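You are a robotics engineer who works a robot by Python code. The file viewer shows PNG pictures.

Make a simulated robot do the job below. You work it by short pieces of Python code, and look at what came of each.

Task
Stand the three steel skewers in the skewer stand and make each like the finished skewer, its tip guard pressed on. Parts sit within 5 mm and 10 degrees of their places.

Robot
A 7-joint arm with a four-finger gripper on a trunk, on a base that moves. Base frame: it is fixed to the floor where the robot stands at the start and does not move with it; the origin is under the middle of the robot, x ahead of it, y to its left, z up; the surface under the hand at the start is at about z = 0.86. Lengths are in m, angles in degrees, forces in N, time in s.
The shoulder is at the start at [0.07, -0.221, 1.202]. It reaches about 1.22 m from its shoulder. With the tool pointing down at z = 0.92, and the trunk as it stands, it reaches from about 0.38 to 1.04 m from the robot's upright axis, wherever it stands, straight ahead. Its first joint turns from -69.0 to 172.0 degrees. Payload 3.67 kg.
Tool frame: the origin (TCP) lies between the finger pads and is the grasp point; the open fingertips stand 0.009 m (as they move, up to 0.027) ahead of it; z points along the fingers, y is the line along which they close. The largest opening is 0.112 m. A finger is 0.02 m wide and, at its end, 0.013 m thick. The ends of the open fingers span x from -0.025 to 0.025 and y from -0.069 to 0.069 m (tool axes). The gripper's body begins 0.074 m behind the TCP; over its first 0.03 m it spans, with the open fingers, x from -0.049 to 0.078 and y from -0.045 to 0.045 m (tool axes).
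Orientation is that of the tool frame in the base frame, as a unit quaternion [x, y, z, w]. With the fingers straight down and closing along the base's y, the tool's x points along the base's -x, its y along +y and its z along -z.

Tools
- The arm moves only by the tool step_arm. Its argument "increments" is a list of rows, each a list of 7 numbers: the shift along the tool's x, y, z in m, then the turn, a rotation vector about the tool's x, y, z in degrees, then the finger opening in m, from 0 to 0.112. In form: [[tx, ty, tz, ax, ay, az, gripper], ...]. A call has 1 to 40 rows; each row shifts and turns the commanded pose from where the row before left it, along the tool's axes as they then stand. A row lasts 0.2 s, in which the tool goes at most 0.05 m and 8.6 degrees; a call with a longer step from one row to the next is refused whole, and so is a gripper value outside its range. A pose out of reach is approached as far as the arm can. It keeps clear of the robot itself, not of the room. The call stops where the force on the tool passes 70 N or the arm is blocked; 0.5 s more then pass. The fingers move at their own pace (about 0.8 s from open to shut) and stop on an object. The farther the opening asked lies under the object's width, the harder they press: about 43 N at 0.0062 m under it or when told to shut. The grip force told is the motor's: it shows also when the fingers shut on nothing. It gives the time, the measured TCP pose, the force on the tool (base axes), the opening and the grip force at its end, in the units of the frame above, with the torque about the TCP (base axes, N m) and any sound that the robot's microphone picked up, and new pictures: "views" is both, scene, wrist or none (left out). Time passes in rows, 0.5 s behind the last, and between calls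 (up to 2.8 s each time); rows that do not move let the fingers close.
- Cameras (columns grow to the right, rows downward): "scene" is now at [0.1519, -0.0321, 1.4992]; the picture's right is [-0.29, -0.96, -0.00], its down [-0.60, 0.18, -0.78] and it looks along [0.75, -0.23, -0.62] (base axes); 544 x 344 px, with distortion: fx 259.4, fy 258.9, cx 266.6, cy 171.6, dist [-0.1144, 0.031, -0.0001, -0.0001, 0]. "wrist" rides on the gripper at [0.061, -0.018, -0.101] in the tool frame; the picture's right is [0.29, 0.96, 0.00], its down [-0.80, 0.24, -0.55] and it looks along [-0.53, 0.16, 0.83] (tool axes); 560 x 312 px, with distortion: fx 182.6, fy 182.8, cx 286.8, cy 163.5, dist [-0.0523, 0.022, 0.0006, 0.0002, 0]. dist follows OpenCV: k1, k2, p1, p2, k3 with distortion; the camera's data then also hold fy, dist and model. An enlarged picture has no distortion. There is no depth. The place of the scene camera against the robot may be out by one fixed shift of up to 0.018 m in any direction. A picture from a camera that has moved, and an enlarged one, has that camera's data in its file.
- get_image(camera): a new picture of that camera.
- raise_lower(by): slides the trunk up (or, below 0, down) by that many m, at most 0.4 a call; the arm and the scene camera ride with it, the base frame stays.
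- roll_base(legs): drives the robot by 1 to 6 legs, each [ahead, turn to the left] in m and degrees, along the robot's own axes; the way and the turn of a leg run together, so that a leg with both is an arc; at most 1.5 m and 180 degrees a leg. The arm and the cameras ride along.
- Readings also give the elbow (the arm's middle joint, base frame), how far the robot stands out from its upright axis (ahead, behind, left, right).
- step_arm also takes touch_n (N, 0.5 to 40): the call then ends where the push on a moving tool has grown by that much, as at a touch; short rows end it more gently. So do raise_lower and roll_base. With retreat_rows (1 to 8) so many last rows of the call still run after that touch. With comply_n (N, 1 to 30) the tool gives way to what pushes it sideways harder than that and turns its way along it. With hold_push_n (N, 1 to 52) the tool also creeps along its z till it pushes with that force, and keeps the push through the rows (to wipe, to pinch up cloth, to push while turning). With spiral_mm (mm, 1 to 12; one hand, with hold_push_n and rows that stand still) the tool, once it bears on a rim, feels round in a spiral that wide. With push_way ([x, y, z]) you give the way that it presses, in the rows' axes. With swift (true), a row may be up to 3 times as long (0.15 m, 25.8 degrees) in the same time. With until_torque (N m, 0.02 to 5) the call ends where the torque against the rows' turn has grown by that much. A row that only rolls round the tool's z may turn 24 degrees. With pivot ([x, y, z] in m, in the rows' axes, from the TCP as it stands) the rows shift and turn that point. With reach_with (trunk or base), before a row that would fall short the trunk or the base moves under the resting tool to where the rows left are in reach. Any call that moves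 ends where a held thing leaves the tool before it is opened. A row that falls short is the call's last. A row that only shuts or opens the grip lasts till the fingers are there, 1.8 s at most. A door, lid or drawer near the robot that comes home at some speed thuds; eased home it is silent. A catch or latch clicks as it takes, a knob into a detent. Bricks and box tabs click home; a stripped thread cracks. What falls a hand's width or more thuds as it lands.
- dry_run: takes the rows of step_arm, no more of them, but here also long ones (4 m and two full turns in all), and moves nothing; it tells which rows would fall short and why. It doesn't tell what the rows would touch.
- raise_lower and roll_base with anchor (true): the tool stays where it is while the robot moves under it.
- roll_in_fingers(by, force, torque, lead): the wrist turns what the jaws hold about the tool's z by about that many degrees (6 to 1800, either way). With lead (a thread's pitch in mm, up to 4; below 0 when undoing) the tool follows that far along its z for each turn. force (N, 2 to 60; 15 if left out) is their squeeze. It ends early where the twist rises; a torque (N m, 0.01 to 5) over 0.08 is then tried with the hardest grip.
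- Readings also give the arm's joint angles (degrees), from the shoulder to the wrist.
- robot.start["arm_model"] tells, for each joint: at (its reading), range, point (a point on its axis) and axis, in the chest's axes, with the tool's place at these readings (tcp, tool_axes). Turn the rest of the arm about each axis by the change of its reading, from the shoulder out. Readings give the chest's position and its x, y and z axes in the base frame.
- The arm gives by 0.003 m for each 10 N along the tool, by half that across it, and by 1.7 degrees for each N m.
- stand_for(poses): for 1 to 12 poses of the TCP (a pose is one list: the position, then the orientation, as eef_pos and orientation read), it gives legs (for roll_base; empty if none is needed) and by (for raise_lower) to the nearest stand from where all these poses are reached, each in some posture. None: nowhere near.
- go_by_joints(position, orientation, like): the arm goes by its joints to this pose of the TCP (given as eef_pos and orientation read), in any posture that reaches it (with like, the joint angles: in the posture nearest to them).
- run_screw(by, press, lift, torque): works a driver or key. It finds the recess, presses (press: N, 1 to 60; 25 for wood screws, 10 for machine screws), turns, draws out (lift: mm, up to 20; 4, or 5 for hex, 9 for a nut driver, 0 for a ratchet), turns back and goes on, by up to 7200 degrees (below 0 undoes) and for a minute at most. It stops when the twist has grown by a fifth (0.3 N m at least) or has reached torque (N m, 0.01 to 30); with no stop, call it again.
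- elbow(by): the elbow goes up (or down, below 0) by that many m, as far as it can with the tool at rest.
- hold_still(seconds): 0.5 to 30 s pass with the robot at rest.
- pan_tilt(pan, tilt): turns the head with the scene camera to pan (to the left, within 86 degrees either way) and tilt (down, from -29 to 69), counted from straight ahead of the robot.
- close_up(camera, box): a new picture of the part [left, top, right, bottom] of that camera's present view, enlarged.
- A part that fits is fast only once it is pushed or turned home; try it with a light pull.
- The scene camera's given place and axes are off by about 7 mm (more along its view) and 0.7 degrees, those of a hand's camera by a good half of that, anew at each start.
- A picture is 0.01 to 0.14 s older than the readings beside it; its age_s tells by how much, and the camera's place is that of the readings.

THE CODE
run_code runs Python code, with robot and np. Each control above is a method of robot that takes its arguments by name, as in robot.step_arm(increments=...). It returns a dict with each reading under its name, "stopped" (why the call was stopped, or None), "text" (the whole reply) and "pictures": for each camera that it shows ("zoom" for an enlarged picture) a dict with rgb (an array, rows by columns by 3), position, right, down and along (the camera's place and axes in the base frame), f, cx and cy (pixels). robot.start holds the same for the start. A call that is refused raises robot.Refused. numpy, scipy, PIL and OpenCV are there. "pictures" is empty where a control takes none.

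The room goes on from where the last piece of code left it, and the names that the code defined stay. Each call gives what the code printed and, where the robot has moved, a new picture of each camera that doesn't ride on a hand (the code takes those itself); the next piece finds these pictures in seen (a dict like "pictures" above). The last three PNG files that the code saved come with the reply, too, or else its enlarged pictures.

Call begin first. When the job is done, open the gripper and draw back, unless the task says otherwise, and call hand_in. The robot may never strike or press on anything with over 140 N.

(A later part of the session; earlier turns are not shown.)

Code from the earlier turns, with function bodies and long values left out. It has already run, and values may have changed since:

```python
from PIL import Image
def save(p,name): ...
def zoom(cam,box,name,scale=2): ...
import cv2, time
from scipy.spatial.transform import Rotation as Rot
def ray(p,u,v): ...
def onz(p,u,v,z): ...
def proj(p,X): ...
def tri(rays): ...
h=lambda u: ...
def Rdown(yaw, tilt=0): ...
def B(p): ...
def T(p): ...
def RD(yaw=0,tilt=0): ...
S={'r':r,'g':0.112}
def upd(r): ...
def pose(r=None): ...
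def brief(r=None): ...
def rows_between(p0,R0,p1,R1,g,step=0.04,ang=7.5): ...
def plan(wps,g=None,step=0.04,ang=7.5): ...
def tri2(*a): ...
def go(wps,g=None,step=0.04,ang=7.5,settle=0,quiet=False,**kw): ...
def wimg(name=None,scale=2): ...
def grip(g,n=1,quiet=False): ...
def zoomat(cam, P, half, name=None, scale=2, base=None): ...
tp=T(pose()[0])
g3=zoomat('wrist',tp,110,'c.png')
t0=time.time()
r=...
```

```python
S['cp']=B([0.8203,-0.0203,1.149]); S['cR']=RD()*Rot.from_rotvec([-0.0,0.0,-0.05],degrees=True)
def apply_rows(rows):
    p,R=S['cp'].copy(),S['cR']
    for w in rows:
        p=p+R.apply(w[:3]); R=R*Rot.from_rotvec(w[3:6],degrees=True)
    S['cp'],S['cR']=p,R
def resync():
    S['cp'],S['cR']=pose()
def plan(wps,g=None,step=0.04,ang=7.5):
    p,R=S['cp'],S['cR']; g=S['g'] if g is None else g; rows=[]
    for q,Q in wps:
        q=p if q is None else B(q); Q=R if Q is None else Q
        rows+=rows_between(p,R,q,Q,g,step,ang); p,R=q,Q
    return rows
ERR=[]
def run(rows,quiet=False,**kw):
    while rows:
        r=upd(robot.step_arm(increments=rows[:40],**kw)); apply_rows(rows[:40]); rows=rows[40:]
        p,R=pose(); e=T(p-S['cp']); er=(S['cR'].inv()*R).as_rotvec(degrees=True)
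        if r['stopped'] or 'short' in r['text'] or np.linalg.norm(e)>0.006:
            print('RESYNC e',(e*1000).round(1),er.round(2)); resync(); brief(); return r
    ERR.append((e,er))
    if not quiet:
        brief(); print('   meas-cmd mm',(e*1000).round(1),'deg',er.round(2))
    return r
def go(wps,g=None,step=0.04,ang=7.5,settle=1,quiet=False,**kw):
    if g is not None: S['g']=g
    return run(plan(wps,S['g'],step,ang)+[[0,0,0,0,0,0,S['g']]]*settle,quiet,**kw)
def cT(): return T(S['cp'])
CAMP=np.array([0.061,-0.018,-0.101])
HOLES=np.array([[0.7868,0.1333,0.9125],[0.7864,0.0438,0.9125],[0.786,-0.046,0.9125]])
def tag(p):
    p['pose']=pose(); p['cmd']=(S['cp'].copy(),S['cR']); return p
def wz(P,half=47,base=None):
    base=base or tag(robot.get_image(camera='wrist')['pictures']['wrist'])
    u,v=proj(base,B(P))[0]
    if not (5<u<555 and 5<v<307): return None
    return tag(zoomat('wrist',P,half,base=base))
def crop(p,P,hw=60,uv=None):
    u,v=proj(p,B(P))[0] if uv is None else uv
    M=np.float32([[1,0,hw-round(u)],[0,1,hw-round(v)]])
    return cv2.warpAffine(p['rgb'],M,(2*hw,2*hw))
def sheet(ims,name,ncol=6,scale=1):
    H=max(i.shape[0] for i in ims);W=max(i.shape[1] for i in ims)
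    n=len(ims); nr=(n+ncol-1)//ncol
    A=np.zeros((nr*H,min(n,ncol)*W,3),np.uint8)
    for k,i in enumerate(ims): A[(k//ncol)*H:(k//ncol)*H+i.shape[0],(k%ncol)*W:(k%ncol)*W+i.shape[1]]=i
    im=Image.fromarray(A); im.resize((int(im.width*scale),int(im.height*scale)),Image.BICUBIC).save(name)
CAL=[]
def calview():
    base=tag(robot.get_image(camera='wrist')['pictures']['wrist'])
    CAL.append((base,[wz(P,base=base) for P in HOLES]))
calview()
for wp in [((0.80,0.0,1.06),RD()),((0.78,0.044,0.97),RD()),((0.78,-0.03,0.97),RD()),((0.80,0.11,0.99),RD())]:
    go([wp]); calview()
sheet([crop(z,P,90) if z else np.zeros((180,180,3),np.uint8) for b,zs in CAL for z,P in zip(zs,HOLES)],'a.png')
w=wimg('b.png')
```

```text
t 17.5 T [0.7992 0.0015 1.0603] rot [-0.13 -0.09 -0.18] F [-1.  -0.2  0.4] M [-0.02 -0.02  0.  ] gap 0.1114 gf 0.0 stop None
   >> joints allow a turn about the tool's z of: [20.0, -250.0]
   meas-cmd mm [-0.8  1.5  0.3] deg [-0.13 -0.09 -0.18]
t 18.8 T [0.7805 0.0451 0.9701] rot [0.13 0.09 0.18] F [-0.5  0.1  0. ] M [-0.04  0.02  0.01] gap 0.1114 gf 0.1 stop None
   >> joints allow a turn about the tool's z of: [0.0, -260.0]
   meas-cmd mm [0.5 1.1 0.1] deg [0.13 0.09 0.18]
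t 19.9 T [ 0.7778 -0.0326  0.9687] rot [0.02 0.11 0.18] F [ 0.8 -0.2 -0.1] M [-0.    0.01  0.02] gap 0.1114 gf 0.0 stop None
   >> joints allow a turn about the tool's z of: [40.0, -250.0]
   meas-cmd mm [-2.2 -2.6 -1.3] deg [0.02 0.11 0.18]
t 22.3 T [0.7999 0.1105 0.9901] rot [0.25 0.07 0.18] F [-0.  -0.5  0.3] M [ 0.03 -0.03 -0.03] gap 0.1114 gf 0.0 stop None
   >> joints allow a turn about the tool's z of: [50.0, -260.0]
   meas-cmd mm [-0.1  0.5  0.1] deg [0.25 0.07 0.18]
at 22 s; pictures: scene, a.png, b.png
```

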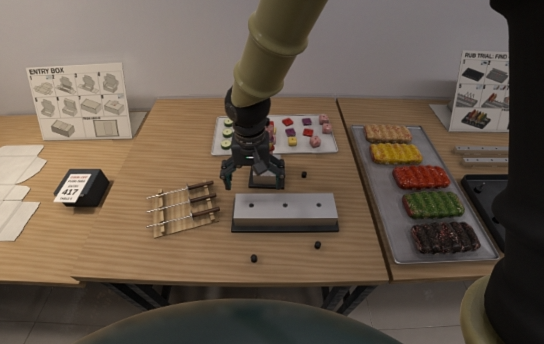

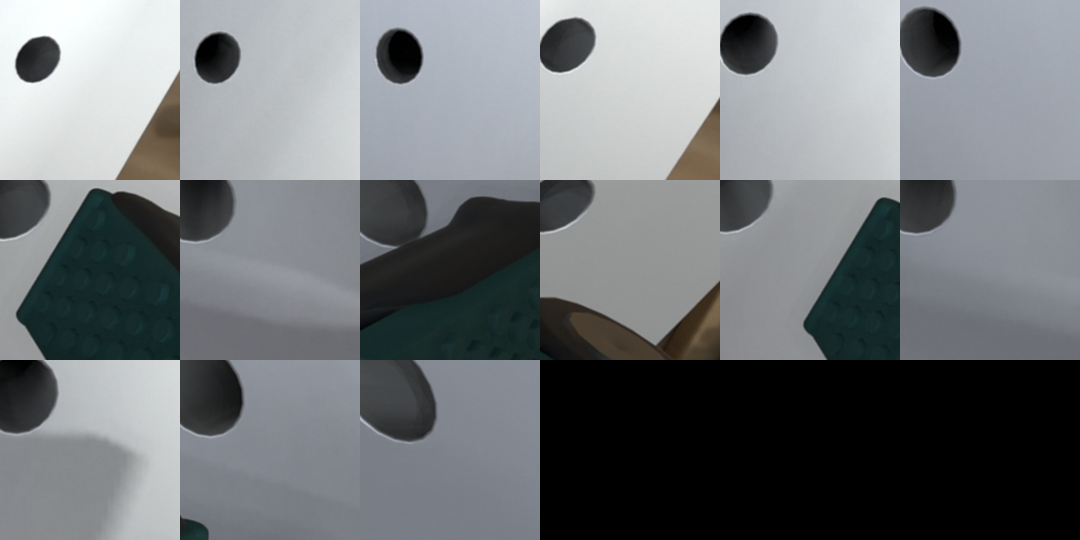

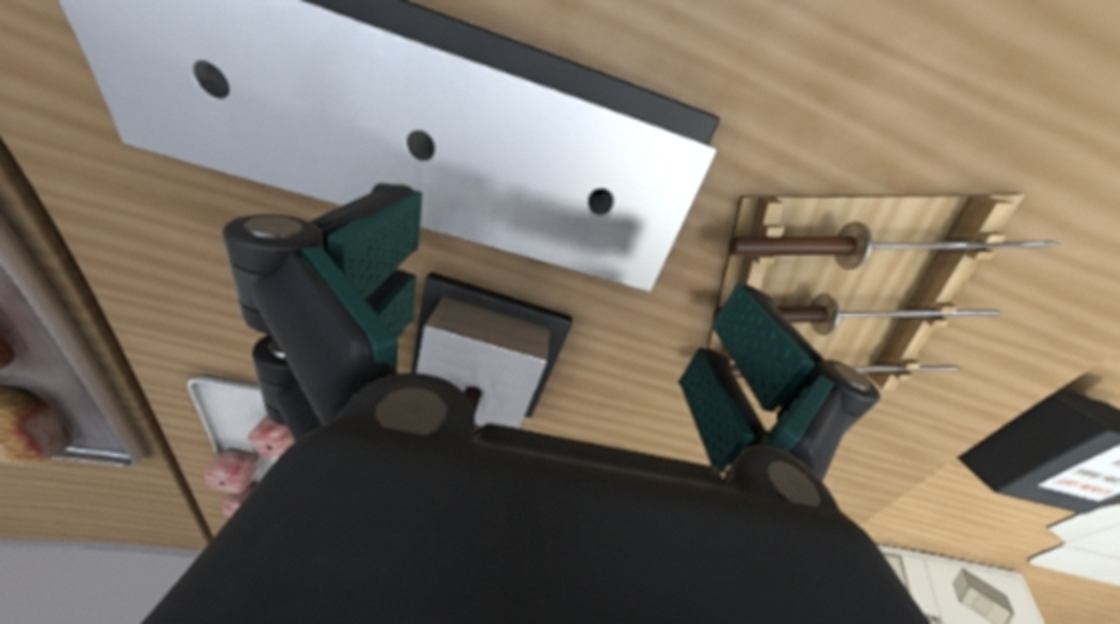

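```python
from scipy.optimize import least_squares
from scipy import ndimage as ndi
def camR(p): return Rot.from_matrix(np.stack([p['right'],p['down'],p['along']],1))
ex=[(b['pose'][1].inv().apply(b['position']-b['pose'][0]), b['pose'][1].inv()*camR(b)) for b,_ in CAL]
print([e[0] for e in ex]); 
NOMp=np.mean([e[0] for e in ex],0); NOMR=Rot.concatenate([e[1] for e in ex]).mean()
print(NOMp,[(NOMR.inv()*e[1]).magnitude()*57.3 for e in ex])
def topview(p,C,half=0.02,res=0.0001,z=None):
    # picture rectified on the level plane through C (table frame); up = +u, left = +v
    n=int(round(2*half/res)); a=(np.arange(n)-(n-1)/2)*res
    U,V=np.meshgrid(C[0]-a,C[1]-a,indexing='ij')
    X=B(np.stack([U.ravel(),V.ravel(),np.full(U.size,C[2])],1))
    uv=proj(p,X).astype(np.float32)
    return cv2.remap(p['rgb'],uv[:,0].reshape(n,n),uv[:,1].reshape(n,n),cv2.INTER_LINEAR)
def tv2T(C,half,res,col,row):
    n=int(round(2*half/res)); return np.array([C[0]-(row-(n-1)/2)*res,C[1]-(col-(n-1)/2)*res,C[2]])
def find_circle(p,C,rad,half=0.03,res=0.0001,sign=1,chan=None):
    im=topview(p,C,half,res).astype(np.float32); g=im.mean(2) if chan is None else im@np.array(chan,np.float32)
    g=ndi.gaussian_filter(g,1.2); rp=rad/res; k=int(rp*1.5)
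    yy,xx=np.mgrid[-k:k+1,-k:k+1]; rr=np.hypot(xx,yy)
    inn=((rr<rp*0.95)&(rr>rp*0.55)).astype(np.float32); out=((rr>rp*1.08)&(rr<rp*1.45)).astype(np.float32)
    lg=np.log(np.maximum(g,0)+10)
    sc=sign*(cv2.filter2D(lg,-1,out/out.sum())-cv2.filter2D(lg,-1,inn/inn.sum()))
    v=cv2.filter2D(lg*lg,-1,out/out.sum())-cv2.filter2D(lg,-1,out/out.sum())**2
    sc-=1.0*np.sqrt(np.maximum(v,0))
    r0,c0=np.unravel_index(np.argmax(sc),sc.shape); c=np.array([c0,r0,rp],float)
    th=np.linspace(0,2*np.pi,90,endpoint=False)
    for wdt in (0.3,0.2):
        s=np.arange(c[2]*(1-wdt),c[2]*(1+wdt),0.25)
        prof=ndi.map_coordinates(g,[c[1]+np.outer(np.sin(th),s),c[0]+np.outer(np.cos(th),s)],order=1)
        d=sign*np.gradient(ndi.gaussian_filter1d(prof,3,axis=1),axis=1); rad_=s[d.argmax(1)]
        px=c[0]+rad_*np.cos(th); py=c[1]+rad_*np.sin(th)
        f=least_squares(lambda q:np.hypot(px-q[0],py-q[1])-q[2],c,loss='cauchy',f_scale=1.0); c=f.x
    q=np.median(np.abs(f.fun))*res
    vis=im.astype(np.uint8).copy(); cv2.circle(vis,(int(c[0]*16),int(c[1]*16)),int(c[2]*16),(0,255,0),1,cv2.LINE_AA,4)
    return tv2T(C,half,res,c[0],c[1]),c[2]*res,q,vis
vs=[]
for b,zs in CAL:
    for z,P in zip(zs,HOLES):
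        X,rd,q,vis=find_circle(z,P,0.0068); print(X,round(rd,5),round(q,5)); vs.append(cv2.resize(vis,(200,200),interpolation=cv2.INTER_AREA))
sheet(vs,'a.png')
```

```text
[array([ 0.0595, -0.0195, -0.1018]), array([ 0.0602, -0.0191, -0.1004]), array([ 0.0612, -0.0189, -0.1008]), array([ 0.0603, -0.0181, -0.1015]), array([ 0.0592, -0.0182, -0.1019])]
[ 0.0601 -0.0187 -0.1013] [0.2874360024100678, 0.20136992069997955, 0.17257728193000677, 0.13113068074319095, 0.17513414153748638]
[0.7835 0.1129 0.9125] 0.00662 5e-05
[0.7828 0.0256 0.9125] 0.00659 6e-05
[ 0.7821 -0.062   0.9125] 0.00659 5e-05
[0.7815 0.1126 0.9125] 0.00654 4e-05
[0.7811 0.0264 0.9125] 0.00654 4e-05
[ 0.7807 -0.0603  0.9125] 0.00647 5e-05
[0.7793 0.1139 0.9125] 0.00639 3e-05
[0.7789 0.0293 0.9125] 0.00633 2e-05
[ 0.8077 -0.0625  0.9125] 0.00667 0.00052
[0.778  0.1094 0.9125] 0.00636 6e-05
[0.7775 0.0246 0.9125] 0.00645 4e-05
[ 0.7771 -0.0603  0.9125] 0.00637 3e-05
[0.7814 0.1183 0.9125] 0.00649 6e-05
[0.7808 0.0324 0.9125] 0.00648 5e-05
[ 0.7802 -0.0532  0.9125] 0.00643 4e-05
at 22 s; pictures: a.png
```

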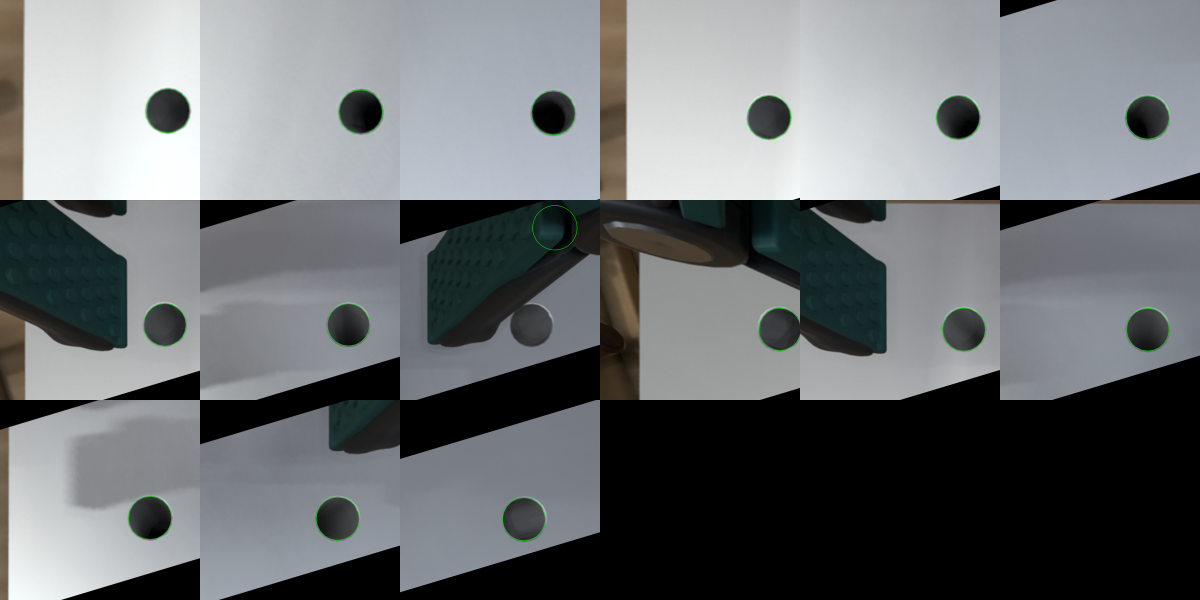

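```python
HOLES=np.array([[0.783,0.120,0.903],[0.7825,0.030,0.903],[0.782,-0.060,0.903]])
def RDx(yaw=0,tilt=0,roll=0): return RD(yaw,tilt)*Rot.from_euler('x',roll,degrees=True)
views=[((0.78,0.03,1.02),RD(30)),((0.77,0.03,1.02),RD(60)),((0.76,0.03,1.03),RD(90)),((0.76,0.0,1.0),RD(45)),((0.78,0.03,1.0),RD(0,-25)),((0.76,0.03,1.0),RD(0,-45)),((0.77,0.0,1.02),RDx(10,0,25)),((0.77,0.06,1.02),RDx(10,0,-25)),((0.76,0.03,1.0),RD(10,15))]
print(robot.dry_run(increments=plan(views,step=1,ang=90))['text'])
for v in views:
    print(v[1].apply([0,0,1]) @ B([1,0,0]),end=' ')
print()
for b,_ in CAL:
    cp,cR=b['cmd']; print(cR.inv().apply(b['position']-cp), (NOMR.inv()*cR.inv()*camR(b)).as_rotvec(degrees=True))
```

```text
would fall short: row 6, 7 (row 6: joint 4 at its end (1 is at the shoulder); short by 0.016 m and 15.0 degrees; another posture of the arm reaches the last pose; with reach_with the robot looks for a place from which the rows are in reach)
0.0 0.0 0.0 0.0 0.4226182617406995 0.7071067811865477 0.07338689100003822 -0.07338689100003822 -0.2548870022441788 
[ 0.0602 -0.019  -0.1013] [-0.0065 -0.0084  0.1825]
[ 0.0612 -0.018  -0.1006] [-0.1569 -0.0122 -0.0599]
[ 0.0606 -0.0174 -0.101 ] [ 0.1385 -0.0545 -0.0214]
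[ 0.0624 -0.0205 -0.1003] [ 0.1147 -0.0161  0.0465]
[ 0.0592 -0.0171 -0.1022] [ 0.1509 -0.1074 -0.0076]
at 22 s; pictures: scene
```

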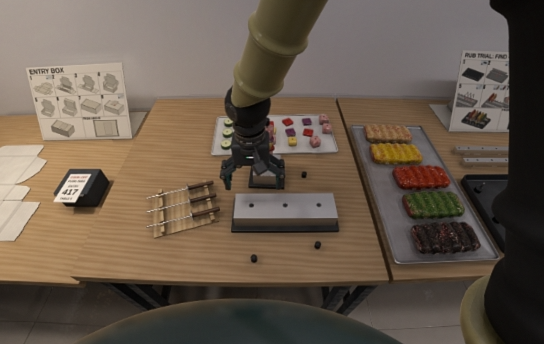

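```python
views=[v for i,v in enumerate(views) if i!=5]
for v in views:
    r=go([v],settle=3,quiet=True); print((ERR[-1][0]*1000).round(1),ERR[-1][1].round(2),r['joint angles']); calview()
go([((0.78,0.03,1.03),RD())],settle=3); calview()
OBS=[];vs=[]
for i,(b,zs) in enumerate(CAL):
    for j,(z,P) in enumerate(zip(zs,HOLES)):
        if z is None: continue
        X,rd,q,vis=find_circle(z,P,0.0068,half=0.022); print(i,j,X,round(rd,5),round(q,5)); vs.append(cv2.resize(vis,(130,130),interpolation=cv2.INTER_AREA))
        if q<0.00012: 
            d=camR(z).inv().apply(B(X)-z['position']); OBS.append((i,j,d/np.linalg.norm(d),rd/np.linalg.norm(d)))
sheet(vs,'a.png',9)
```

```text
[-0.1  1.2 -0.1] [ 0.02 -0.23  0.14] [151.5, 5.7, 25.3, 130.1, -34.5, -30.0, 21.2]
[-1.   1.8  0.5] [-0.03 -0.25  0.41] [149.1, 11.3, 29.4, 131.3, -45.7, -33.8, 2.1]
[ 0.4  0.2 -1.3] [-0.2   0.28  0.14] [146.6, 17.5, 34.8, 132.2, -53.4, -40.5, -20.5]
[-0.1  0.8 -0. ] [0.18 0.27 0.07] [150.1, 9.3, 23.9, 133.8, -44.1, -28.7, 12.6]
[ 0.4 -1.  -0.1] [0.03 0.1  0.09] [144.6, 14.4, 34.2, 141.4, -109.3, -38.8, 121.5]
[-0.6  1.5 -0.5] [ 0.29 -0.15  0.17] [144.5, 7.2, 36.4, 130.3, -63.8, -57.1, 73.0]
[0.4 0.1 0.2] [-0.15  0.14  0.16] [131.6, 37.6, 45.1, 131.4, -56.8, -36.2, 54.5]
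[-0.8  1.5 -0.3] [-0.1  -0.1   0.07] [133.0, 23.9, 42.7, 125.3, -50.0, -57.0, 56.2]
t 39.7 T [0.7799 0.0308 1.0302] rot [-0.11  0.02  0.07] F [-0.6 -0.  -0.1] M [0.01 0.   0.01] gap 0.1114 gf 0.0 stop None
   >> mean force: [-0.08, 0.02, 0.05] | joints allow a turn about the tool's z of: [170.0, -260.0]
   meas-cmd mm [-0.1  0.8  0.2] deg [-0.11  0.02  0.07]
0 0 [0.7842 0.1172 0.903 ] 0.00681 4e-05
0 1 [0.7834 0.0274 0.903 ] 0.00677 5e-05
0 2 [ 0.7827 -0.0627  0.903 ] 0.00678 6e-05
1 0 [0.7832 0.1176 0.903 ] 0.00679 4e-05
1 1 [0.7828 0.0281 0.903 ] 0.00679 4e-05
1 2 [ 0.7823 -0.0619  0.903 ] 0.00672 5e-05
2 0 [0.7829 0.1191 0.903 ] 0.00677 3e-05
2 1 [0.7825 0.0294 0.903 ] 0.00671 3e-05
2 2 [ 0.7819 -0.0603  0.903 ] 0.0067 4e-05
3 0 [0.7816 0.119  0.903 ] 0.00674 5e-05
3 1 [0.7811 0.0292 0.903 ] 0.00684 4e-05
3 2 [ 0.7807 -0.0609  0.903 ] 0.00675 3e-05
4 0 [0.7835 0.1197 0.903 ] 0.00684 7e-05
4 1 [0.7829 0.0293 0.903 ] 0.00682 6e-05
4 2 [ 0.7823 -0.0609  0.903 ] 0.00677 5e-05
5 0 [0.7808 0.1206 0.903 ] 0.0068 4e-05
5 1 [0.7805 0.0308 0.903 ] 0.00666 3e-05
5 2 [ 0.8028 -0.0392  0.903 ] 0.00499 0.00027
6 0 [0.7806 0.1239 0.903 ] 0.00686 5e-05
6 1 [0.7798 0.0331 0.903 ] 0.00689 5e-05
6 2 [ 0.7793 -0.0574  0.903 ] 0.00672 4e-05
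7 0 [0.7784 0.1251 0.903 ] 0.0069 4e-05
7 1 [0.7778 0.0342 0.903 ] 0.00691 5e-05
7 2 [ 0.7772 -0.0562  0.903 ] 0.00691 3e-05
8 0 [0.7816 0.1216 0.903 ] 0.00676 3e-05
8 1 [0.7808 0.0317 0.903 ] 0.00684 3e-05
8 2 [ 0.7801 -0.0581  0.903 ] 0.00667 4e-05
9 0 [0.7883 0.1203 0.903 ] 0.00682 4e-05
9 1 [0.7879 0.029  0.903 ] 0.00688 6e-05
9 2 [ 0.7874 -0.0628  0.903 ] 0.00685 5e-05
10 0 [0.785  0.1351 0.903 ] 0.00722 0.00061
10 1 [0.7827 0.0246 0.903 ] 0.00674 3e-05
10 2 [ 0.7821 -0.0658  0.903 ] 0.00674 3e-05
11 0 [0.7821 0.124  0.903 ] 0.00681 4e-05
11 1 [0.7651 0.0095 0.903 ] 0.00498 0.00024
11 2 [ 0.7807 -0.0564  0.903 ] 0.00676 4e-05
12 0 [0.78   0.1173 0.903 ] 0.00682 4e-05
12 1 [0.7795 0.0273 0.903 ] 0.00677 5e-05
12 2 [ 0.791  -0.0393  0.903 ] 0.00465 0.0002
13 0 [0.7833 0.1182 0.903 ] 0.00682 4e-05
13 1 [0.7828 0.0283 0.903 ] 0.00671 4e-05
13 2 [ 0.7821 -0.0617  0.903 ] 0.00676 4e-05
at 40 s; pictures: scene, a.png
```

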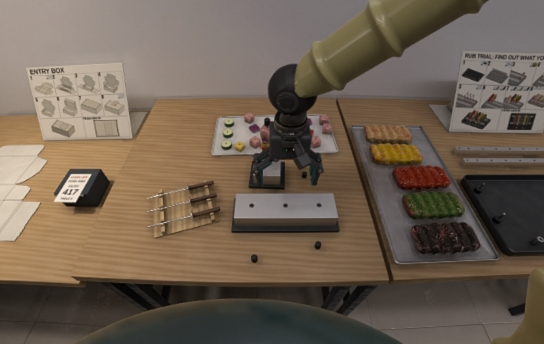

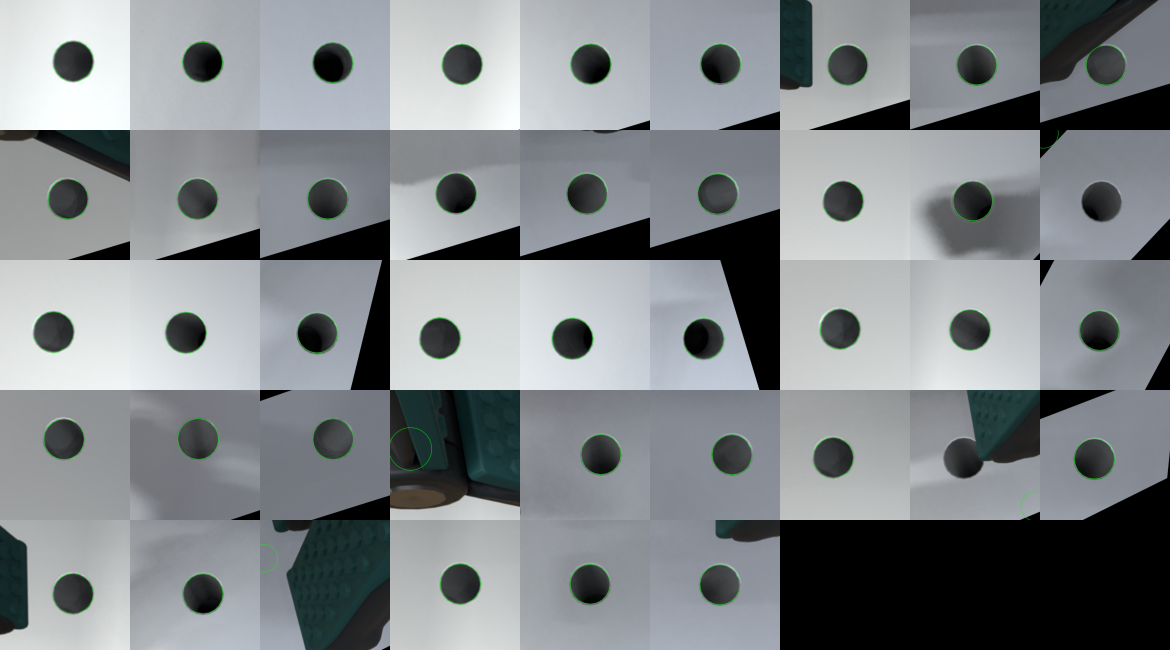

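```python
def fitcal(mode):
    def res(x):
        dp=x[:3]; dR=Rot.from_rotvec(x[3:6]); Hs=x[6:15].reshape(3,3); out=[]
        for i,j,d,_ in OBS:
            b=CAL[i][0]
            if mode=='pic': o,R=np.array(b['position']),camR(b)
            else:
                p,Q=b['cmd'] if mode=='cmd' else b['pose']; o,R=p+Q.apply(NOMp),Q*NOMR
            o=o+R.apply(dp); R=R*dR
            v=B(Hs[j])-o; w=R.apply(d); out+=list(v-w*(v@w))
        return np.array(out+list(dp*0.02)+list(x[3:6]*0.01))
    f=least_squares(res,np.r_[np.zeros(6),HOLES.ravel()],loss='soft_l1',f_scale=0.0005)
    r_=f.fun[:-6].reshape(-1,3)
    print(mode,'dp cam',f.x[:3]*1000,'tool',NOMR.apply(f.x[:3])*1000,'dR',np.degrees(f.x[3:6]),'rms',np.sqrt((r_**2).sum(1).mean())*1000); print(f.x[6:].reshape(3,3))
    return f.x,r_
for m in ('cmd','eef','pic'): xc,r_=fitcal(m)
for o,q in zip(OBS,r_): print(o[0],o[1],(T(q)*1000).round(2))
for b,_ in CAL:
    cp,cR=b['cmd']; print(cR.inv().apply(b['position']-cp), (NOMR.inv()*cR.inv()*camR(b)).as_rotvec(degrees=True), b['pose'][1].inv().apply(b['position']-b['pose'][0]))
```

```text
cmd dp cam [-0.8773 -0.223  -9.8182] tool [ 5.1305 -2.4622 -8.0518] dR [-0.1415  0.8912 -0.1713] rms 1.053856282892428
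[[ 0.7765  0.1179  0.9132]
 [ 0.7769  0.0285  0.9122]
 [ 0.7778 -0.0609  0.9106]]
eef dp cam [ 1.9892  1.3287 -9.7882] tool [ 4.7047  0.66   -8.886 ] dR [0.1417 0.0823 0.0952] rms 0.8159965892588485
[[ 0.7774  0.1192  0.9118]
 [ 0.7767  0.0294  0.9122]
 [ 0.7762 -0.0604  0.9119]]
pic dp cam [ -0.3104   3.124  -11.6884] tool [  3.6174  -1.4139 -11.4625] dR [0.2766 0.3426 0.48  ] rms 0.7103906693068055
[[ 0.7785  0.1195  0.913 ]
 [ 0.7775  0.0288  0.9131]
 [ 0.7767 -0.0618  0.9122]]
0 0 [-0.19 -0.06 -0.04]
0 1 [-0.12 -0.17 -0.04]
0 2 [ 0.13 -0.18  0.02]
1 0 [0.06 0.21 0.12]
1 1 [-0.11  0.05 -0.01]
1 2 [-0.19 -0.   -0.03]
2 0 [-0.43 -0.13 -0.23]
2 1 [-0.47 -0.32 -0.18]
2 2 [-0.51 -0.49  0.06]
3 0 [ 0.5  -0.84 -0.67]
3 1 [ 0.44 -0.68 -0.16]
3 2 [ 0.21 -0.39  0.1 ]
4 0 [-0.34 -0.3  -0.12]
4 1 [-0.29 -0.22  0.01]
4 2 [-0.24 -0.11  0.04]
5 0 [1.58 0.23 0.47]
5 1 [1.33 0.29 0.33]
6 0 [ 0.27 -0.32 -0.2 ]
6 1 [ 0.26 -0.09  0.  ]
6 2 [ 0.21  0.37 -0.02]
7 0 [-0.14 -0.38 -0.25]
7 1 [-0.22 -0.37 -0.1 ]
7 2 [-0.06  0.01  0.  ]
8 0 [-0.31  0.38  0.26]
8 1 [-0.17  0.32  0.1 ]
8 2 [-0.14  0.01 -0.03]
9 0 [ 0.17 -0.2  -0.03]
9 1 [0.04 0.04 0.03]
9 2 [-0.17  0.16 -0.18]
10 1 [0.2  0.27 0.08]
10 2 [0.48 0.38 0.03]
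11 0 [0.66 0.54 0.55]
11 2 [0.44 0.07 0.11]
12 0 [-0.62  1.38  0.59]
12 1 [-0.44  1.96  0.11]
13 0 [-0.32  0.26  0.04]
13 1 [-0.27  0.28 -0.05]
13 2 [-0.07  0.12 -0.06]
[ 0.0602 -0.019  -0.1013] [-0.0065 -0.0084  0.1825] [ 0.0595 -0.0195 -0.1018]
[ 0.0612 -0.018  -0.1006] [-0.1569 -0.0122 -0.0599] [ 0.0602 -0.0191 -0.1004]
[ 0.0606 -0.0174 -0.101 ] [ 0.1385 -0.0545 -0.0214] [ 0.0612 -0.0189 -0.1008]
[ 0.0624 -0.0205 -0.1003] [ 0.1147 -0.0161  0.0465] [ 0.0603 -0.0181 -0.1015]
[ 0.0592 -0.0171 -0.1022] [ 0.1509 -0.1074 -0.0076] [ 0.0592 -0.0182 -0.1019]
[ 0.0621 -0.0176 -0.1006] [-0.3278 -0.094   0.0876] [ 0.0621 -0.0188 -0.1009]
[ 0.0609 -0.0176 -0.1027] [-0.1494 -0.3202  0.2966] [ 0.0613 -0.0197 -0.1025]
[ 0.0605 -0.0197 -0.1026] [0.0278 0.2642 0.2675] [ 0.0612 -0.019  -0.1037]
[ 0.0608 -0.0186 -0.1016] [ 0.2077 -0.061   0.1514] [ 0.0618 -0.0196 -0.1012]
[ 0.0593 -0.019  -0.1015] [ 0.1032 -0.0656  0.0468] [ 0.0598 -0.0182 -0.1016]
[ 0.0619 -0.0177 -0.1016] [-0.0178 -0.3434  0.0446] [ 0.0612 -0.0201 -0.1015]
[ 0.0597 -0.0181 -0.1012] [0.127  0.1359 0.2177] [ 0.0603 -0.0181 -0.101 ]
[ 0.0612 -0.0186 -0.1018] [-0.0997 -0.0561  0.1036] [ 0.0606 -0.0201 -0.1024]
[ 0.0597 -0.0173 -0.1016] [-0.0575 -0.0454  0.0694] [ 0.0596 -0.018  -0.1014]
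at 40 s; pictures: none, as the robot has not moved
```

```python
def fused(p,w=(0.5,0.25,0.25),wr=(0.4,0.2,0.4)):
    R1=camR(p)*NOMR.inv(); R=Rot.concatenate([R1,p['pose'][1],p['cmd'][1]]).mean(weights=wr)
    p1=np.array(p['position'])-R.apply(NOMp)
    return w[0]*p1+w[1]*p['pose'][0]+w[2]*p['cmd'][0],R
def fitcal2(w,wr,verbose=False):
    PS=[fused(b,w,wr) for b,_ in CAL]
    def res(x):
        Hs=x[6:15].reshape(3,3); out=[]; dR=Rot.from_rotvec(x[3:6])
        for i,j,d,_ in OBS:
            p,Q=PS[i]; o=p+Q.apply(NOMp+x[:3]); R=Q*NOMR*dR
            v=B(Hs[j])-o; w_=R.apply(d); out+=list(v-w_*(v@w_))
        return np.array(out+list(x[:3]*0.04)+list(x[3:6]*0.02)+[3*(Hs[0,2]-Hs[2,2]),3*(Hs[0,2]-Hs[1,2])])
    f=least_squares(res,np.r_[np.zeros(6),HOLES.ravel()])
    r_=f.fun[:-8].reshape(-1,3)
    print(w,wr,'dp',(f.x[:3]*1000).round(1),'dR',np.degrees(f.x[3:6]).round(2),'rms',round(np.sqrt((r_**2).sum(1).mean())*1000,3),f.x[6:])
    return f.x
for w,wr in [((1,0,0),(1,0,0)),((0,1,0),(0,1,0)),((0,0,1),(0,0,1)),((.5,.5,0),(.5,.5,0)),((.5,.5,0),(.33,.33,.34)),((.5,.5,0),(0,0,1)),((.33,.33,.34),(.33,.33,.34)),((.4,.4,.2),(.4,.3,.3))]:
    xc=fitcal2(w,wr)
```

```text
(1, 0, 0) (1, 0, 0) dp [  3.6  -1.3 -11.2] dR [0.27 0.34 0.41] rms 0.708 [ 0.7784  0.1194  0.9127  0.7775  0.0287  0.9128  0.7766 -0.0616  0.9127]
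(0, 1, 0) (0, 1, 0) dp [ 5.2  0.4 -8.7] dR [0.03 0.09 0.11] rms 0.802 [ 0.7774  0.1191  0.9119  0.7768  0.0293  0.9119  0.7762 -0.0604  0.9119]
(0, 0, 1) (0, 0, 1) dp [ 4.  -2.5 -7.8] dR [-0.01  0.89 -0.08] rms 1.051 [ 0.7769  0.1179  0.913   0.7772  0.0284  0.913   0.7775 -0.0602  0.9128]
(0.5, 0.5, 0) (0.5, 0.5, 0) dp [ 4.4 -0.3 -9.9] dR [0.15 0.18 0.25] rms 0.579 [ 0.778   0.1192  0.9124  0.7772  0.029   0.9124  0.7764 -0.061   0.9123]
(0.5, 0.5, 0) (0.33, 0.33, 0.34) dp [ 4.5 -0.5 -9.7] dR [0.12 0.2  0.33] rms 0.649 [ 0.778   0.1193  0.9121  0.7772  0.0291  0.9121  0.7764 -0.0609  0.9121]
(0.5, 0.5, 0) (0, 0, 1) dp [ 4.6 -0.8 -9.3] dR [0.06 0.24 0.48] rms 0.892 [ 0.7782  0.1195  0.9117  0.7772  0.0292  0.9118  0.7764 -0.0607  0.9117]
(0.33, 0.33, 0.34) (0.33, 0.33, 0.34) dp [ 4.3 -1.1 -9.1] dR [0.09 0.43 0.15] rms 0.608 [ 0.7776  0.1188  0.9125  0.7772  0.0288  0.9125  0.7768 -0.0607  0.9124]
(0.4, 0.4, 0.2) (0.4, 0.3, 0.3) dp [ 4.4 -0.9 -9.4] dR [0.11 0.33 0.22] rms 0.592 [ 0.7778  0.119   0.9124  0.7772  0.0289  0.9124  0.7766 -0.0608  0.9123]
at 40 s; pictures: none, as the robot has not moved
```

```python
WP,WR=(0.42,0.42,0.16),(0.45,0.4,0.15)
xc=fitcal2(WP,WR); CP=NOMp+xc[:3]; CR=NOMR*Rot.from_rotvec(xc[3:6]); HOLES=xc[6:].reshape(3,3).copy(); HOLES[:,2]=HOLES[:,2].mean()
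def fix(p):
    if 'raw' not in p: p['raw']={k:p[k] for k in ('position','right','down','along')}
    q=dict(p); q.update(p['raw']); P,Q=fused(q,WP,WR); p['tool']=(P,Q)
    M=(Q*CR).as_matrix(); p['position']=P+Q.apply(CP); p['right'],p['down'],p['along']=M[:,0],M[:,1],M[:,2]
    return p
def wbase(): return fix(tag(robot.get_image(camera='wrist')['pictures']['wrist']))
def wz(P,half=47,base=None,name=None):
    base=base or wbase()
    u,v=proj(base,B(P))[0]
    if not (3<u<557 and 3<v<309): return None
    p=fix(tag(zoomat('wrist',P,half,base=base)))
    if name: big(p,name)
    return p
def big(p,name,scale=2):
    im=Image.fromarray(p['rgb'] if isinstance(p,dict) else p); im.resize((int(im.width*scale),int(im.height*scale)),Image.BICUBIC).save(name)
RK=[]
C=[0.80,0.33,0.89]
for k,wp in enumerate([((0.80,0.25,1.02),RD(0)),((0.88,0.33,1.02),RD(0)),((0.82,0.36,1.02),RD(107))]):
    go([wp],settle=3,quiet=True); b=wbase(); z=wz(C,110,b,'abc'[k]+'.png'); RK.append((b,z))
brief()
```

```text
(0.42, 0.42, 0.16) (0.45, 0.4, 0.15) dp [ 4.3 -0.7 -9.5] dR [0.12 0.3  0.2 ] rms 0.562 [ 0.7778  0.119   0.9124  0.7772  0.0289  0.9124  0.7766 -0.0609  0.9124]
t 47.0 T [0.8204 0.3626 1.0194] rot [   0.02    0.13 -106.75] F [ 1.  -0.3  0.5] M [-0.01  0.01  0.02] gap 0.1114 gf 0.0 stop None
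   >> mean force: [-0.31, 0.07, -0.03] | joints allow a turn about the tool's z of: [170.0, -160.0]
at 47 s; pictures: scene, a.png, b.png, c.png
```

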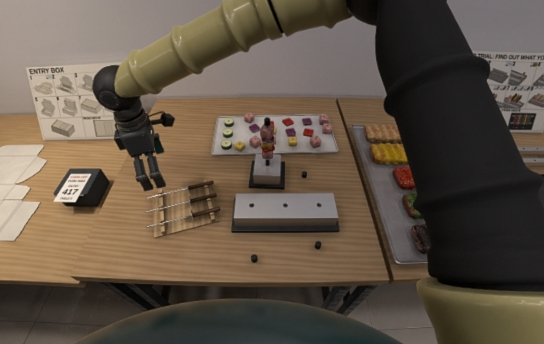

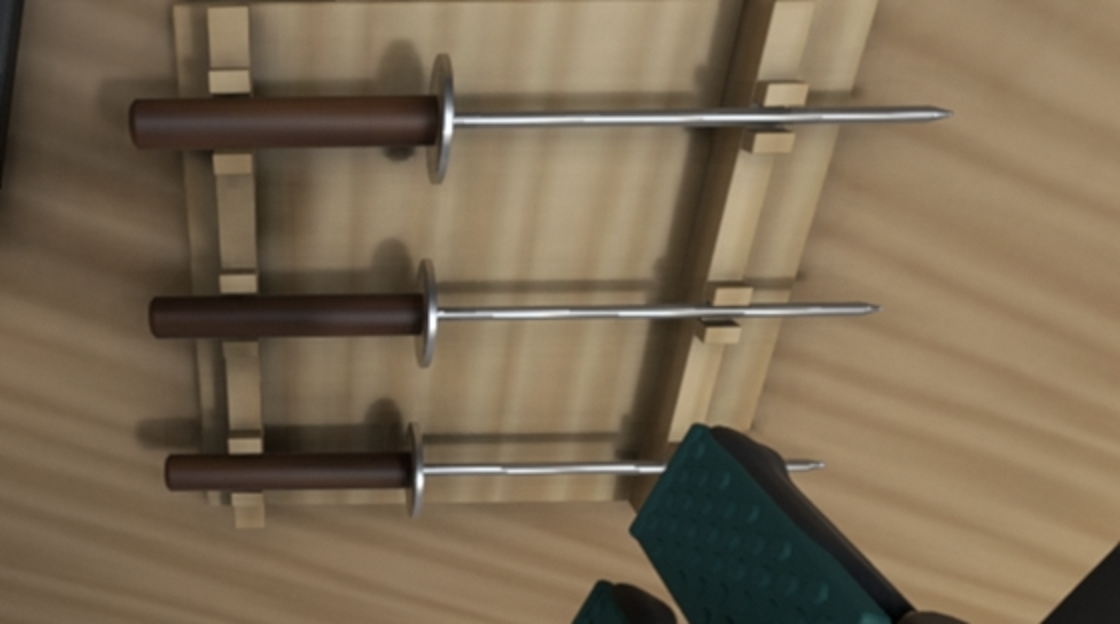

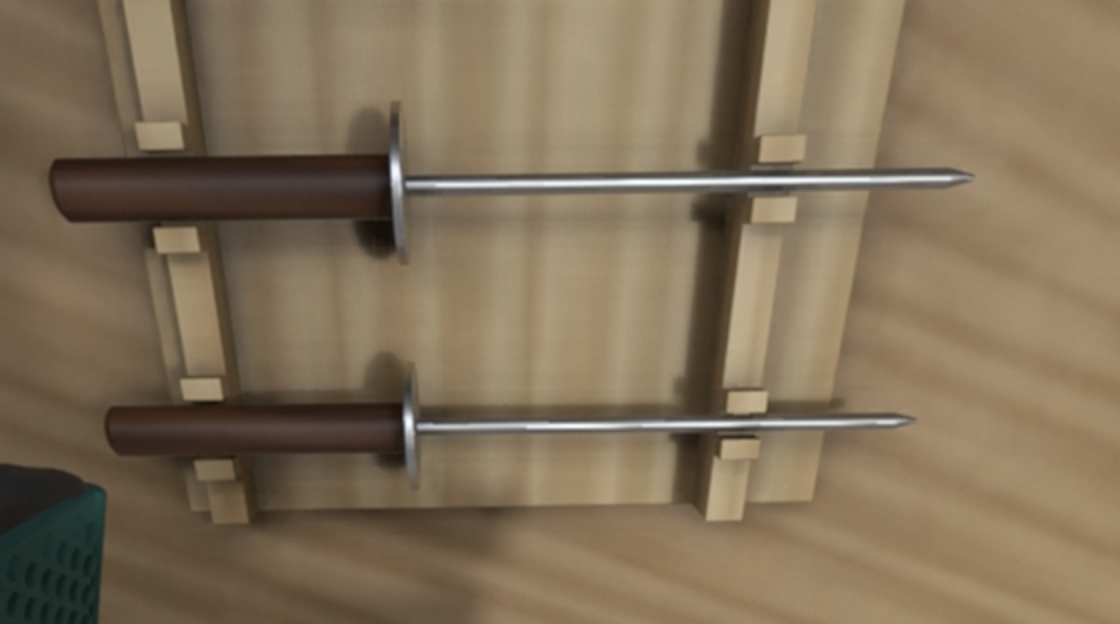

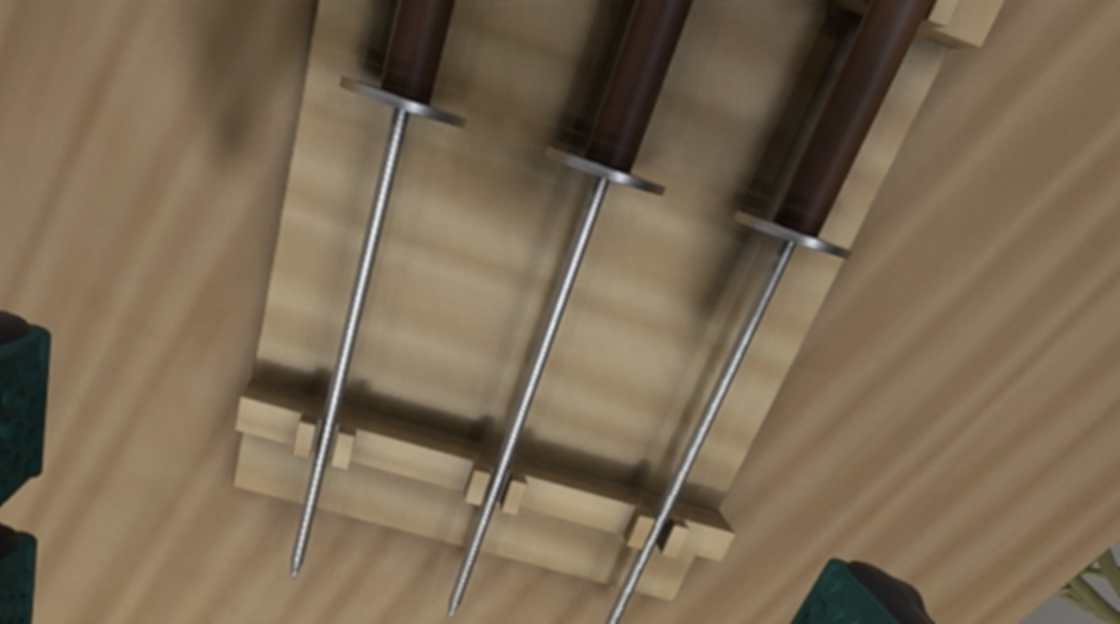

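```python
A_,B_,C_=[z for b,z in RK]
print('tip2',tri2((A_,881,308),(B_,975,177),(C_,452,617)))
print('tip3',tri2((A_,826,465),(B_,917,420),(C_,294,578)))
print('root1',tri2((A_,450,121),(C_,790,241)))
print('root2',tri2((A_,435,314),(B_,402,186),(C_,603,178)))
print('root3',tri2((A_,421,470),(B_,413,428),(C_,402,109)))
print('end2',tri2((A_,153,318),(B_,58,190)))
print('end3',tri2((A_,168,473),(B_,111,431)))
print('board',tri2((B_,812,500),(C_,234,486)),tri2((A_,206,503),(B_,191,511)))
print('rail',tri2((B_,742,519),(C_,237,429)))
for z in (0.89,):
  print([T(onz(A_,h(u),h(v),z)) for u,v in [(953,114),(450,121),(131,125),(300,97),(300,148),(442,54),(438,184),(600,113),(600,126)]])
```

```text
tip2 (array([0.7717, 0.4184, 0.8874]), array([0.0002, 0.0005, 0.0004]))
tip3 (array([0.8195, 0.4336, 0.8876]), array([0.0001, 0.0002, 0.0002]))
root1 (array([0.7618, 0.2835, 0.887 ]), array([0.0005, 0.0005]))
root2 (array([0.8098, 0.298 , 0.8875]), array([0.0012, 0.0012, 0.0002]))
root3 (array([0.8575, 0.3127, 0.8878]), array([0.001 , 0.0011, 0.0002]))
end2 (array([0.8333, 0.2234, 0.8858]), array([0.0001, 0.0001]))
end3 (array([0.8811, 0.2383, 0.8861]), array([0.0001, 0.0001]))
board (array([0.8473, 0.4257, 0.8683]), array([0.0001, 0.0001])) (array([0.9036, 0.2545, 0.8612]), array([0.0001, 0.0001]))
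rail (array([0.855 , 0.4023, 0.8858]), array([0.0003, 0.0003]))
[array([0.7241, 0.4018, 0.89  ]), array([0.7612, 0.2833, 0.89  ]), array([0.7846, 0.2081, 0.89  ]), array([0.7667, 0.2462, 0.89  ]), array([0.7778, 0.2497, 0.89  ]), array([0.7481, 0.2759, 0.89  ]), array([0.7759, 0.286 , 0.89  ]), array([0.7489, 0.318 , 0.89  ]), array([0.7516, 0.3194, 0.89  ])]
at 47 s; pictures: none, as the robot has not moved
```

```python
def grip(g,n=1,quiet=False):
    S['g']=g
    r=upd(robot.step_arm(increments=[[0,0,0,0,0,0,g]]*n))
    if not quiet: brief()
    return r
def touch(dT,n=3.0,step=0.002,**kw):
    rows=plan([(cT()+np.array(dT),None)],step=step)
    return run(rows,touch_n=n,**kw)
def toolnow():
    b=wbase(); return T(b['tool'][0]),b['tool'][1]
go([((0.777,0.2,1.02),RD(60)),((0.777,0.074,0.98),RD(0))],g=0.03,quiet=True)
go([((0.777,0.074,0.948),RD(0))])
r=touch([0,0,-0.016],2.5,0.001); print(r['text'])
r=upd(robot.hold_still(seconds=0.6)); brief(); print(toolnow()[0])
```

```text
t 51.8 T [0.7757 0.074  0.9491] rot [ 0.    0.   -0.07] F [ 0.3  0.7 -0.3] M [-0.01 -0.   -0.01] gap 0.0301 gf 0.2 stop None
   >> joints allow a turn about the tool's z of: [150.0, -260.0]
   meas-cmd mm [-1.3 -0.   1.1] deg [ 0.    0.   -0.07]
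RESYNC e [0.8 0.6 7.3] [ 0.11 -0.02 -0.07]
t 54.8 T [0.7778 0.0746 0.9393] rot [ 0.11 -0.02 -0.07] F [-0.1  0.3  1.5] M [-0.03 -0.   -0.01] gap 0.0301 gf 0.1 stop stopped in row 13: the force on the tool changed by as much as was asked; the commanded pose now lies on the row's line, as far along as the tool got
   >> joints allow a turn about the tool's z of: [150.0, -260.0] | stopped in row 13: the force on the tool changed by as much as was asked; the commanded pose now lies on the row's line, as far along as the tool got
time_s: 54.8
eef_pos: [0.7536, -0.2065, 0.9393]
orientation: [0.18, 0.984, -0.001, 0.0]
wrist_force: [0.0, 0.3, 1.5]
ft_torque: [-0.03, 0.01, -0.01]
finger_gap: 0.0301
grip_force: 0.1
joint angles: [132.0, 15.0, 39.2, 128.3, -70.1, -39.9, 84.9]
elbow: [0.5827, -0.4757, 1.5198]
joints allow a turn about the tool's z of: [150.0, -260.0]
trunk travel left (down, up): [-0.65, 0.19]
robot x, y, heading: [0.2636, 0.0036, -20.8]
stands out: [0.583, 0.28, 0.3, 0.422]
chest position: [0.2647, -0.0014, 1.2013]
chest axes: [[0.935, -0.3547, -0.0001], [0.3547, 0.935, 0.0002], [0.0001, -0.0003, 1.0]]
head pan, tilt: [-0.1, 48.1]
stopped in row 13: the force on the tool changed by as much as was asked; the commanded pose now lies on the row's line, as far along as the tool got
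t 55.4 T [0.7763 0.0736 0.9389] rot [ 0.11 -0.02 -0.07] F [-0.  -0.5  0.7] M [-0.03  0.04  0.  ] gap 0.0301 gf 0.1 stop None
   >> mean force: [0.28, 0.41, 0.68]
[0.7765 0.0738 0.9392]
at 55 s; pictures: scene
```

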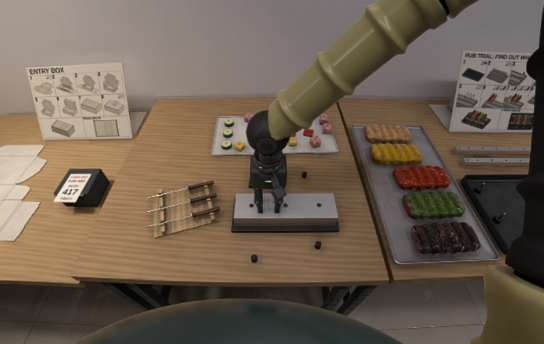

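```python
import re
def run(rows,quiet=False,**kw):
    while rows:
        p0,R0=S['cp'].copy(),S['cR']; chunk=rows[:40]; rows=rows[40:]
        r=upd(robot.step_arm(increments=chunk,**kw)); apply_rows(chunk)
        p,R=pose(); e=T(p-S['cp']); er=(S['cR'].inv()*R).as_rotvec(degrees=True)
        if r['stopped'] and "on the row's line" in r['stopped'] and 'retreat_rows' not in kw and np.abs(np.array(chunk)[:,3:6]).max()<1e-6:
            d=S['cp']-p0; d/=np.linalg.norm(d)
            b=robot.get_image(camera='wrist')['pictures']['wrist']; pm=0.5*(p+np.array(b['position'])-R0.apply(NOMp))
            S['cp']=p0+d*((pm-p0)@d)
            if not quiet: print('TOUCH at',cT(),'F',T(r['wrist_force']).round(1),'M',T(r['ft_torque']).round(2),'gap',r['finger_gap'],extra(r))
            return r
        if r['stopped'] or 'short' in r['text'] or np.linalg.norm(e)>0.006:
            print('RESYNC e',(e*1000).round(1),er.round(2)); resync(); brief(); return r
    ERR.append((e,er))
    if not quiet:
        brief(); print('   meas-cmd mm',(e*1000).round(1),'deg',er.round(2))
    elif extra(r): print('   !!',extra(r))
    return r
STD=('time_s','eef_pos','orientation','wrist_force','ft_torque','finger_gap','grip_force','joint angles','elbow','trunk travel left (down, up)','robot x, y, heading','stands out','chest position','chest axes','head pan, tilt',"joints allow a turn about the tool's z of",'mean force')
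def extra(r): return ' | '.join(l for l in r['text'].split('\n') if l.split(':')[0] not in STD and not l.startswith('stopped in row'))
def brief(r=None):
    r=r or S['r']; p,R=pose(r)
    print('t',r['time_s'],'T',T(p),'F',T(r.get('mean force',r['wrist_force'])).round(1),'M',T(r['ft_torque']).round(2),'gap',r['finger_gap'],'gf',r['grip_force'],'stop',r['stopped'],extra(r))
S['cp']=B([0.777,0.074,0.9392]); S['cR']=RD()
for g in (0.003,0.045):
    go([((0.777,0.074,0.945),None)],quiet=True); grip(g,3); touch([0,0,-0.016],2.5,0.001)
go([((0.777,0.074,0.99),None)],quiet=True)
go([((0.72,0.22,0.99),RD(45)),((0.67,0.25,0.93),RD(90))],g=0.03); go([((0.67,0.25,0.897),None)],quiet=True)
touch([0,0,-0.018],2.5,0.001)
go([((0.67,0.25,0.97),None)]); print(S['r']['joint angles'])
```

```text
t 56.8 T [0.7763 0.0743 0.9448] F [-0.1  0.1 -0.1] M [0. 0. 0.] gap 0.0023 gf 0.0 stop None 
TOUCH at [0.777  0.074  0.9376] F [-0.2  0.2  0.6] M [-0.01 -0.    0.01] gap 0.0023 
t 61.1 T [0.7756 0.0748 0.9447] F [-0.1 -0.2 -0.2] M [0.   0.04 0.01] gap 0.045 gf 0.1 stop None 
TOUCH at [0.777  0.074  0.9387] F [-1.2 -0.5  1.1] M [-0.04  0.02 -0.01] gap 0.045 
t 68.0 T [0.6714 0.2507 0.9278] F [-0.3  0.6  0.5] M [0.01 0.04 0.  ] gap 0.0304 gf 0.1 stop None 
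   meas-cmd mm [ 1.4  0.7 -2.2] deg [-0.16  0.03  0.23]
TOUCH at [0.67   0.25   0.8875] F [-0.  -0.4 -0.3] M [-0.03  0.02 -0.02] gap 0.0304 
t 73.0 T [0.6696 0.2508 0.9702] F [ 0.6 -0.4  0.1] M [-0.01  0.01  0.02] gap 0.0304 gf 0.1 stop None 
   meas-cmd mm [-0.4  0.8  0.2] deg [-0.16  0.03  0.3 ]
[123.7, 3.4, 62.5, 126.4, -72.4, -52.1, 18.8]
at 73 s; pictures: scene
```

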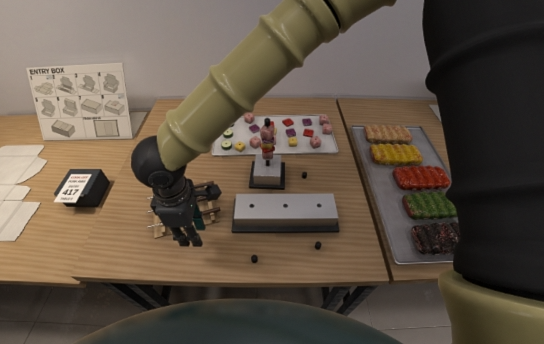

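```python
ZT=0.8605
def TR(R,v): return T(R.apply(v))     # tool vector -> table frame
SKY=107.5; AL=28.
dS=np.array([np.cos(np.radians(SKY)),np.sin(np.radians(SKY)),0])
ROOTS=np.array([[0.7618,0.2835,0.8874],[0.8097,0.2982,0.8874],[0.8576,0.3129,0.8874]])
Rp=RD(SKY,AL); Z0=0.0193
def pickT(i): return ROOTS[i]+0.032*dS-TR(Rp,[0,0,Z0])
print(pickT(0),TR(Rp,[0,0,1]),TR(Rp,[1,0,0]))
for psi in (90,107.5):
  Ri=RD(psi,AL-90)
  for i in range(3):
    wps=[(pickT(i)+[0,0,0.06],Rp),(pickT(i),Rp),(pickT(i)+[0,0,0.15],Rp),((0.76,0.25,1.08),RD(100,-15)),((0.76,0.2,1.08),Ri),(HOLES[i]+[0,-0.017,0.14],Ri),(HOLES[i]+[0,-0.017,0.07],Ri)]
    print(psi,i,robot.dry_run(increments=plan(wps,step=1,ang=60))['text'])
```

```text
[0.7495 0.3227 0.9044] [ 0.1412 -0.4477 -0.8829] [ 0.2655 -0.8421  0.4695]
90 0 every row is in reach
90 1 every row is in reach
90 2 every row is in reach
107.5 0 every row is in reach
107.5 1 every row is in reach
107.5 2 every row is in reach
at 73 s; pictures: scene
```

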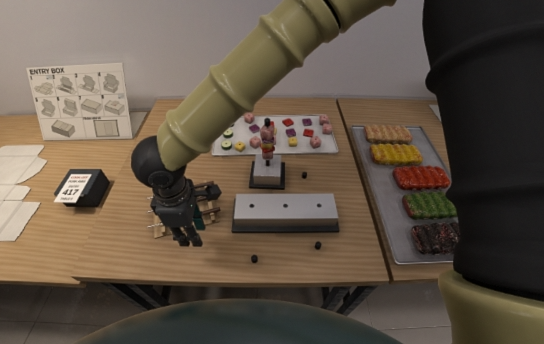

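```python
def draw(p,pts,name,scale=2,lines=[]):
    im=cv2.resize(p['rgb'],None,fx=scale,fy=scale,interpolation=cv2.INTER_CUBIC)
    f=lambda P:tuple(int(round(x)) for x in ((proj(p,B(P))[0]+0.5)*scale-0.5))
    for P in pts: cv2.drawMarker(im,f(P),(0,255,0),cv2.MARKER_CROSS,14,1)
    for P,Q in lines: cv2.line(im,f(P),f(Q),(255,0,255),1,cv2.LINE_AA)
    Image.fromarray(im).save(name)
def tool2T(p,v): return T(p['tool'][0]+p['tool'][1].apply(v))
go([(pickT(0)+[0,0,0.08],Rp),(pickT(0)+[0,0,0.035],Rp)],g=0.022,settle=3); print(S['r']['joint angles'])
b=wbase(); z=wz(ROOTS[0],130,b)
draw(z,[ROOTS[0],ROOTS[0]+0.032*dS,ROOTS[0]-0.078*dS]+[tool2T(z,[x,y,0.0264]) for x in (-0.025,-0.005,0.005,0.025) for y in (-0.011,0.011)],'a.png')
s=zoomat('scene',ROOTS[0]+[0,0.02,0.04],70,'b.png')
```

```text
t 75.1 T [0.7498 0.3247 0.9393] F [-0.2 -0.2 -0.4] M [-0.01 -0.03  0.01] gap 0.0221 gf 0.0 stop None 
   meas-cmd mm [ 0.3  2.  -0.1] deg [-0.23  0.26 -0.1 ]
[120.8, -16.4, 59.1, 102.3, -65.2, -77.0, -6.3]
at 75 s; pictures: scene, a.png, b.png
```

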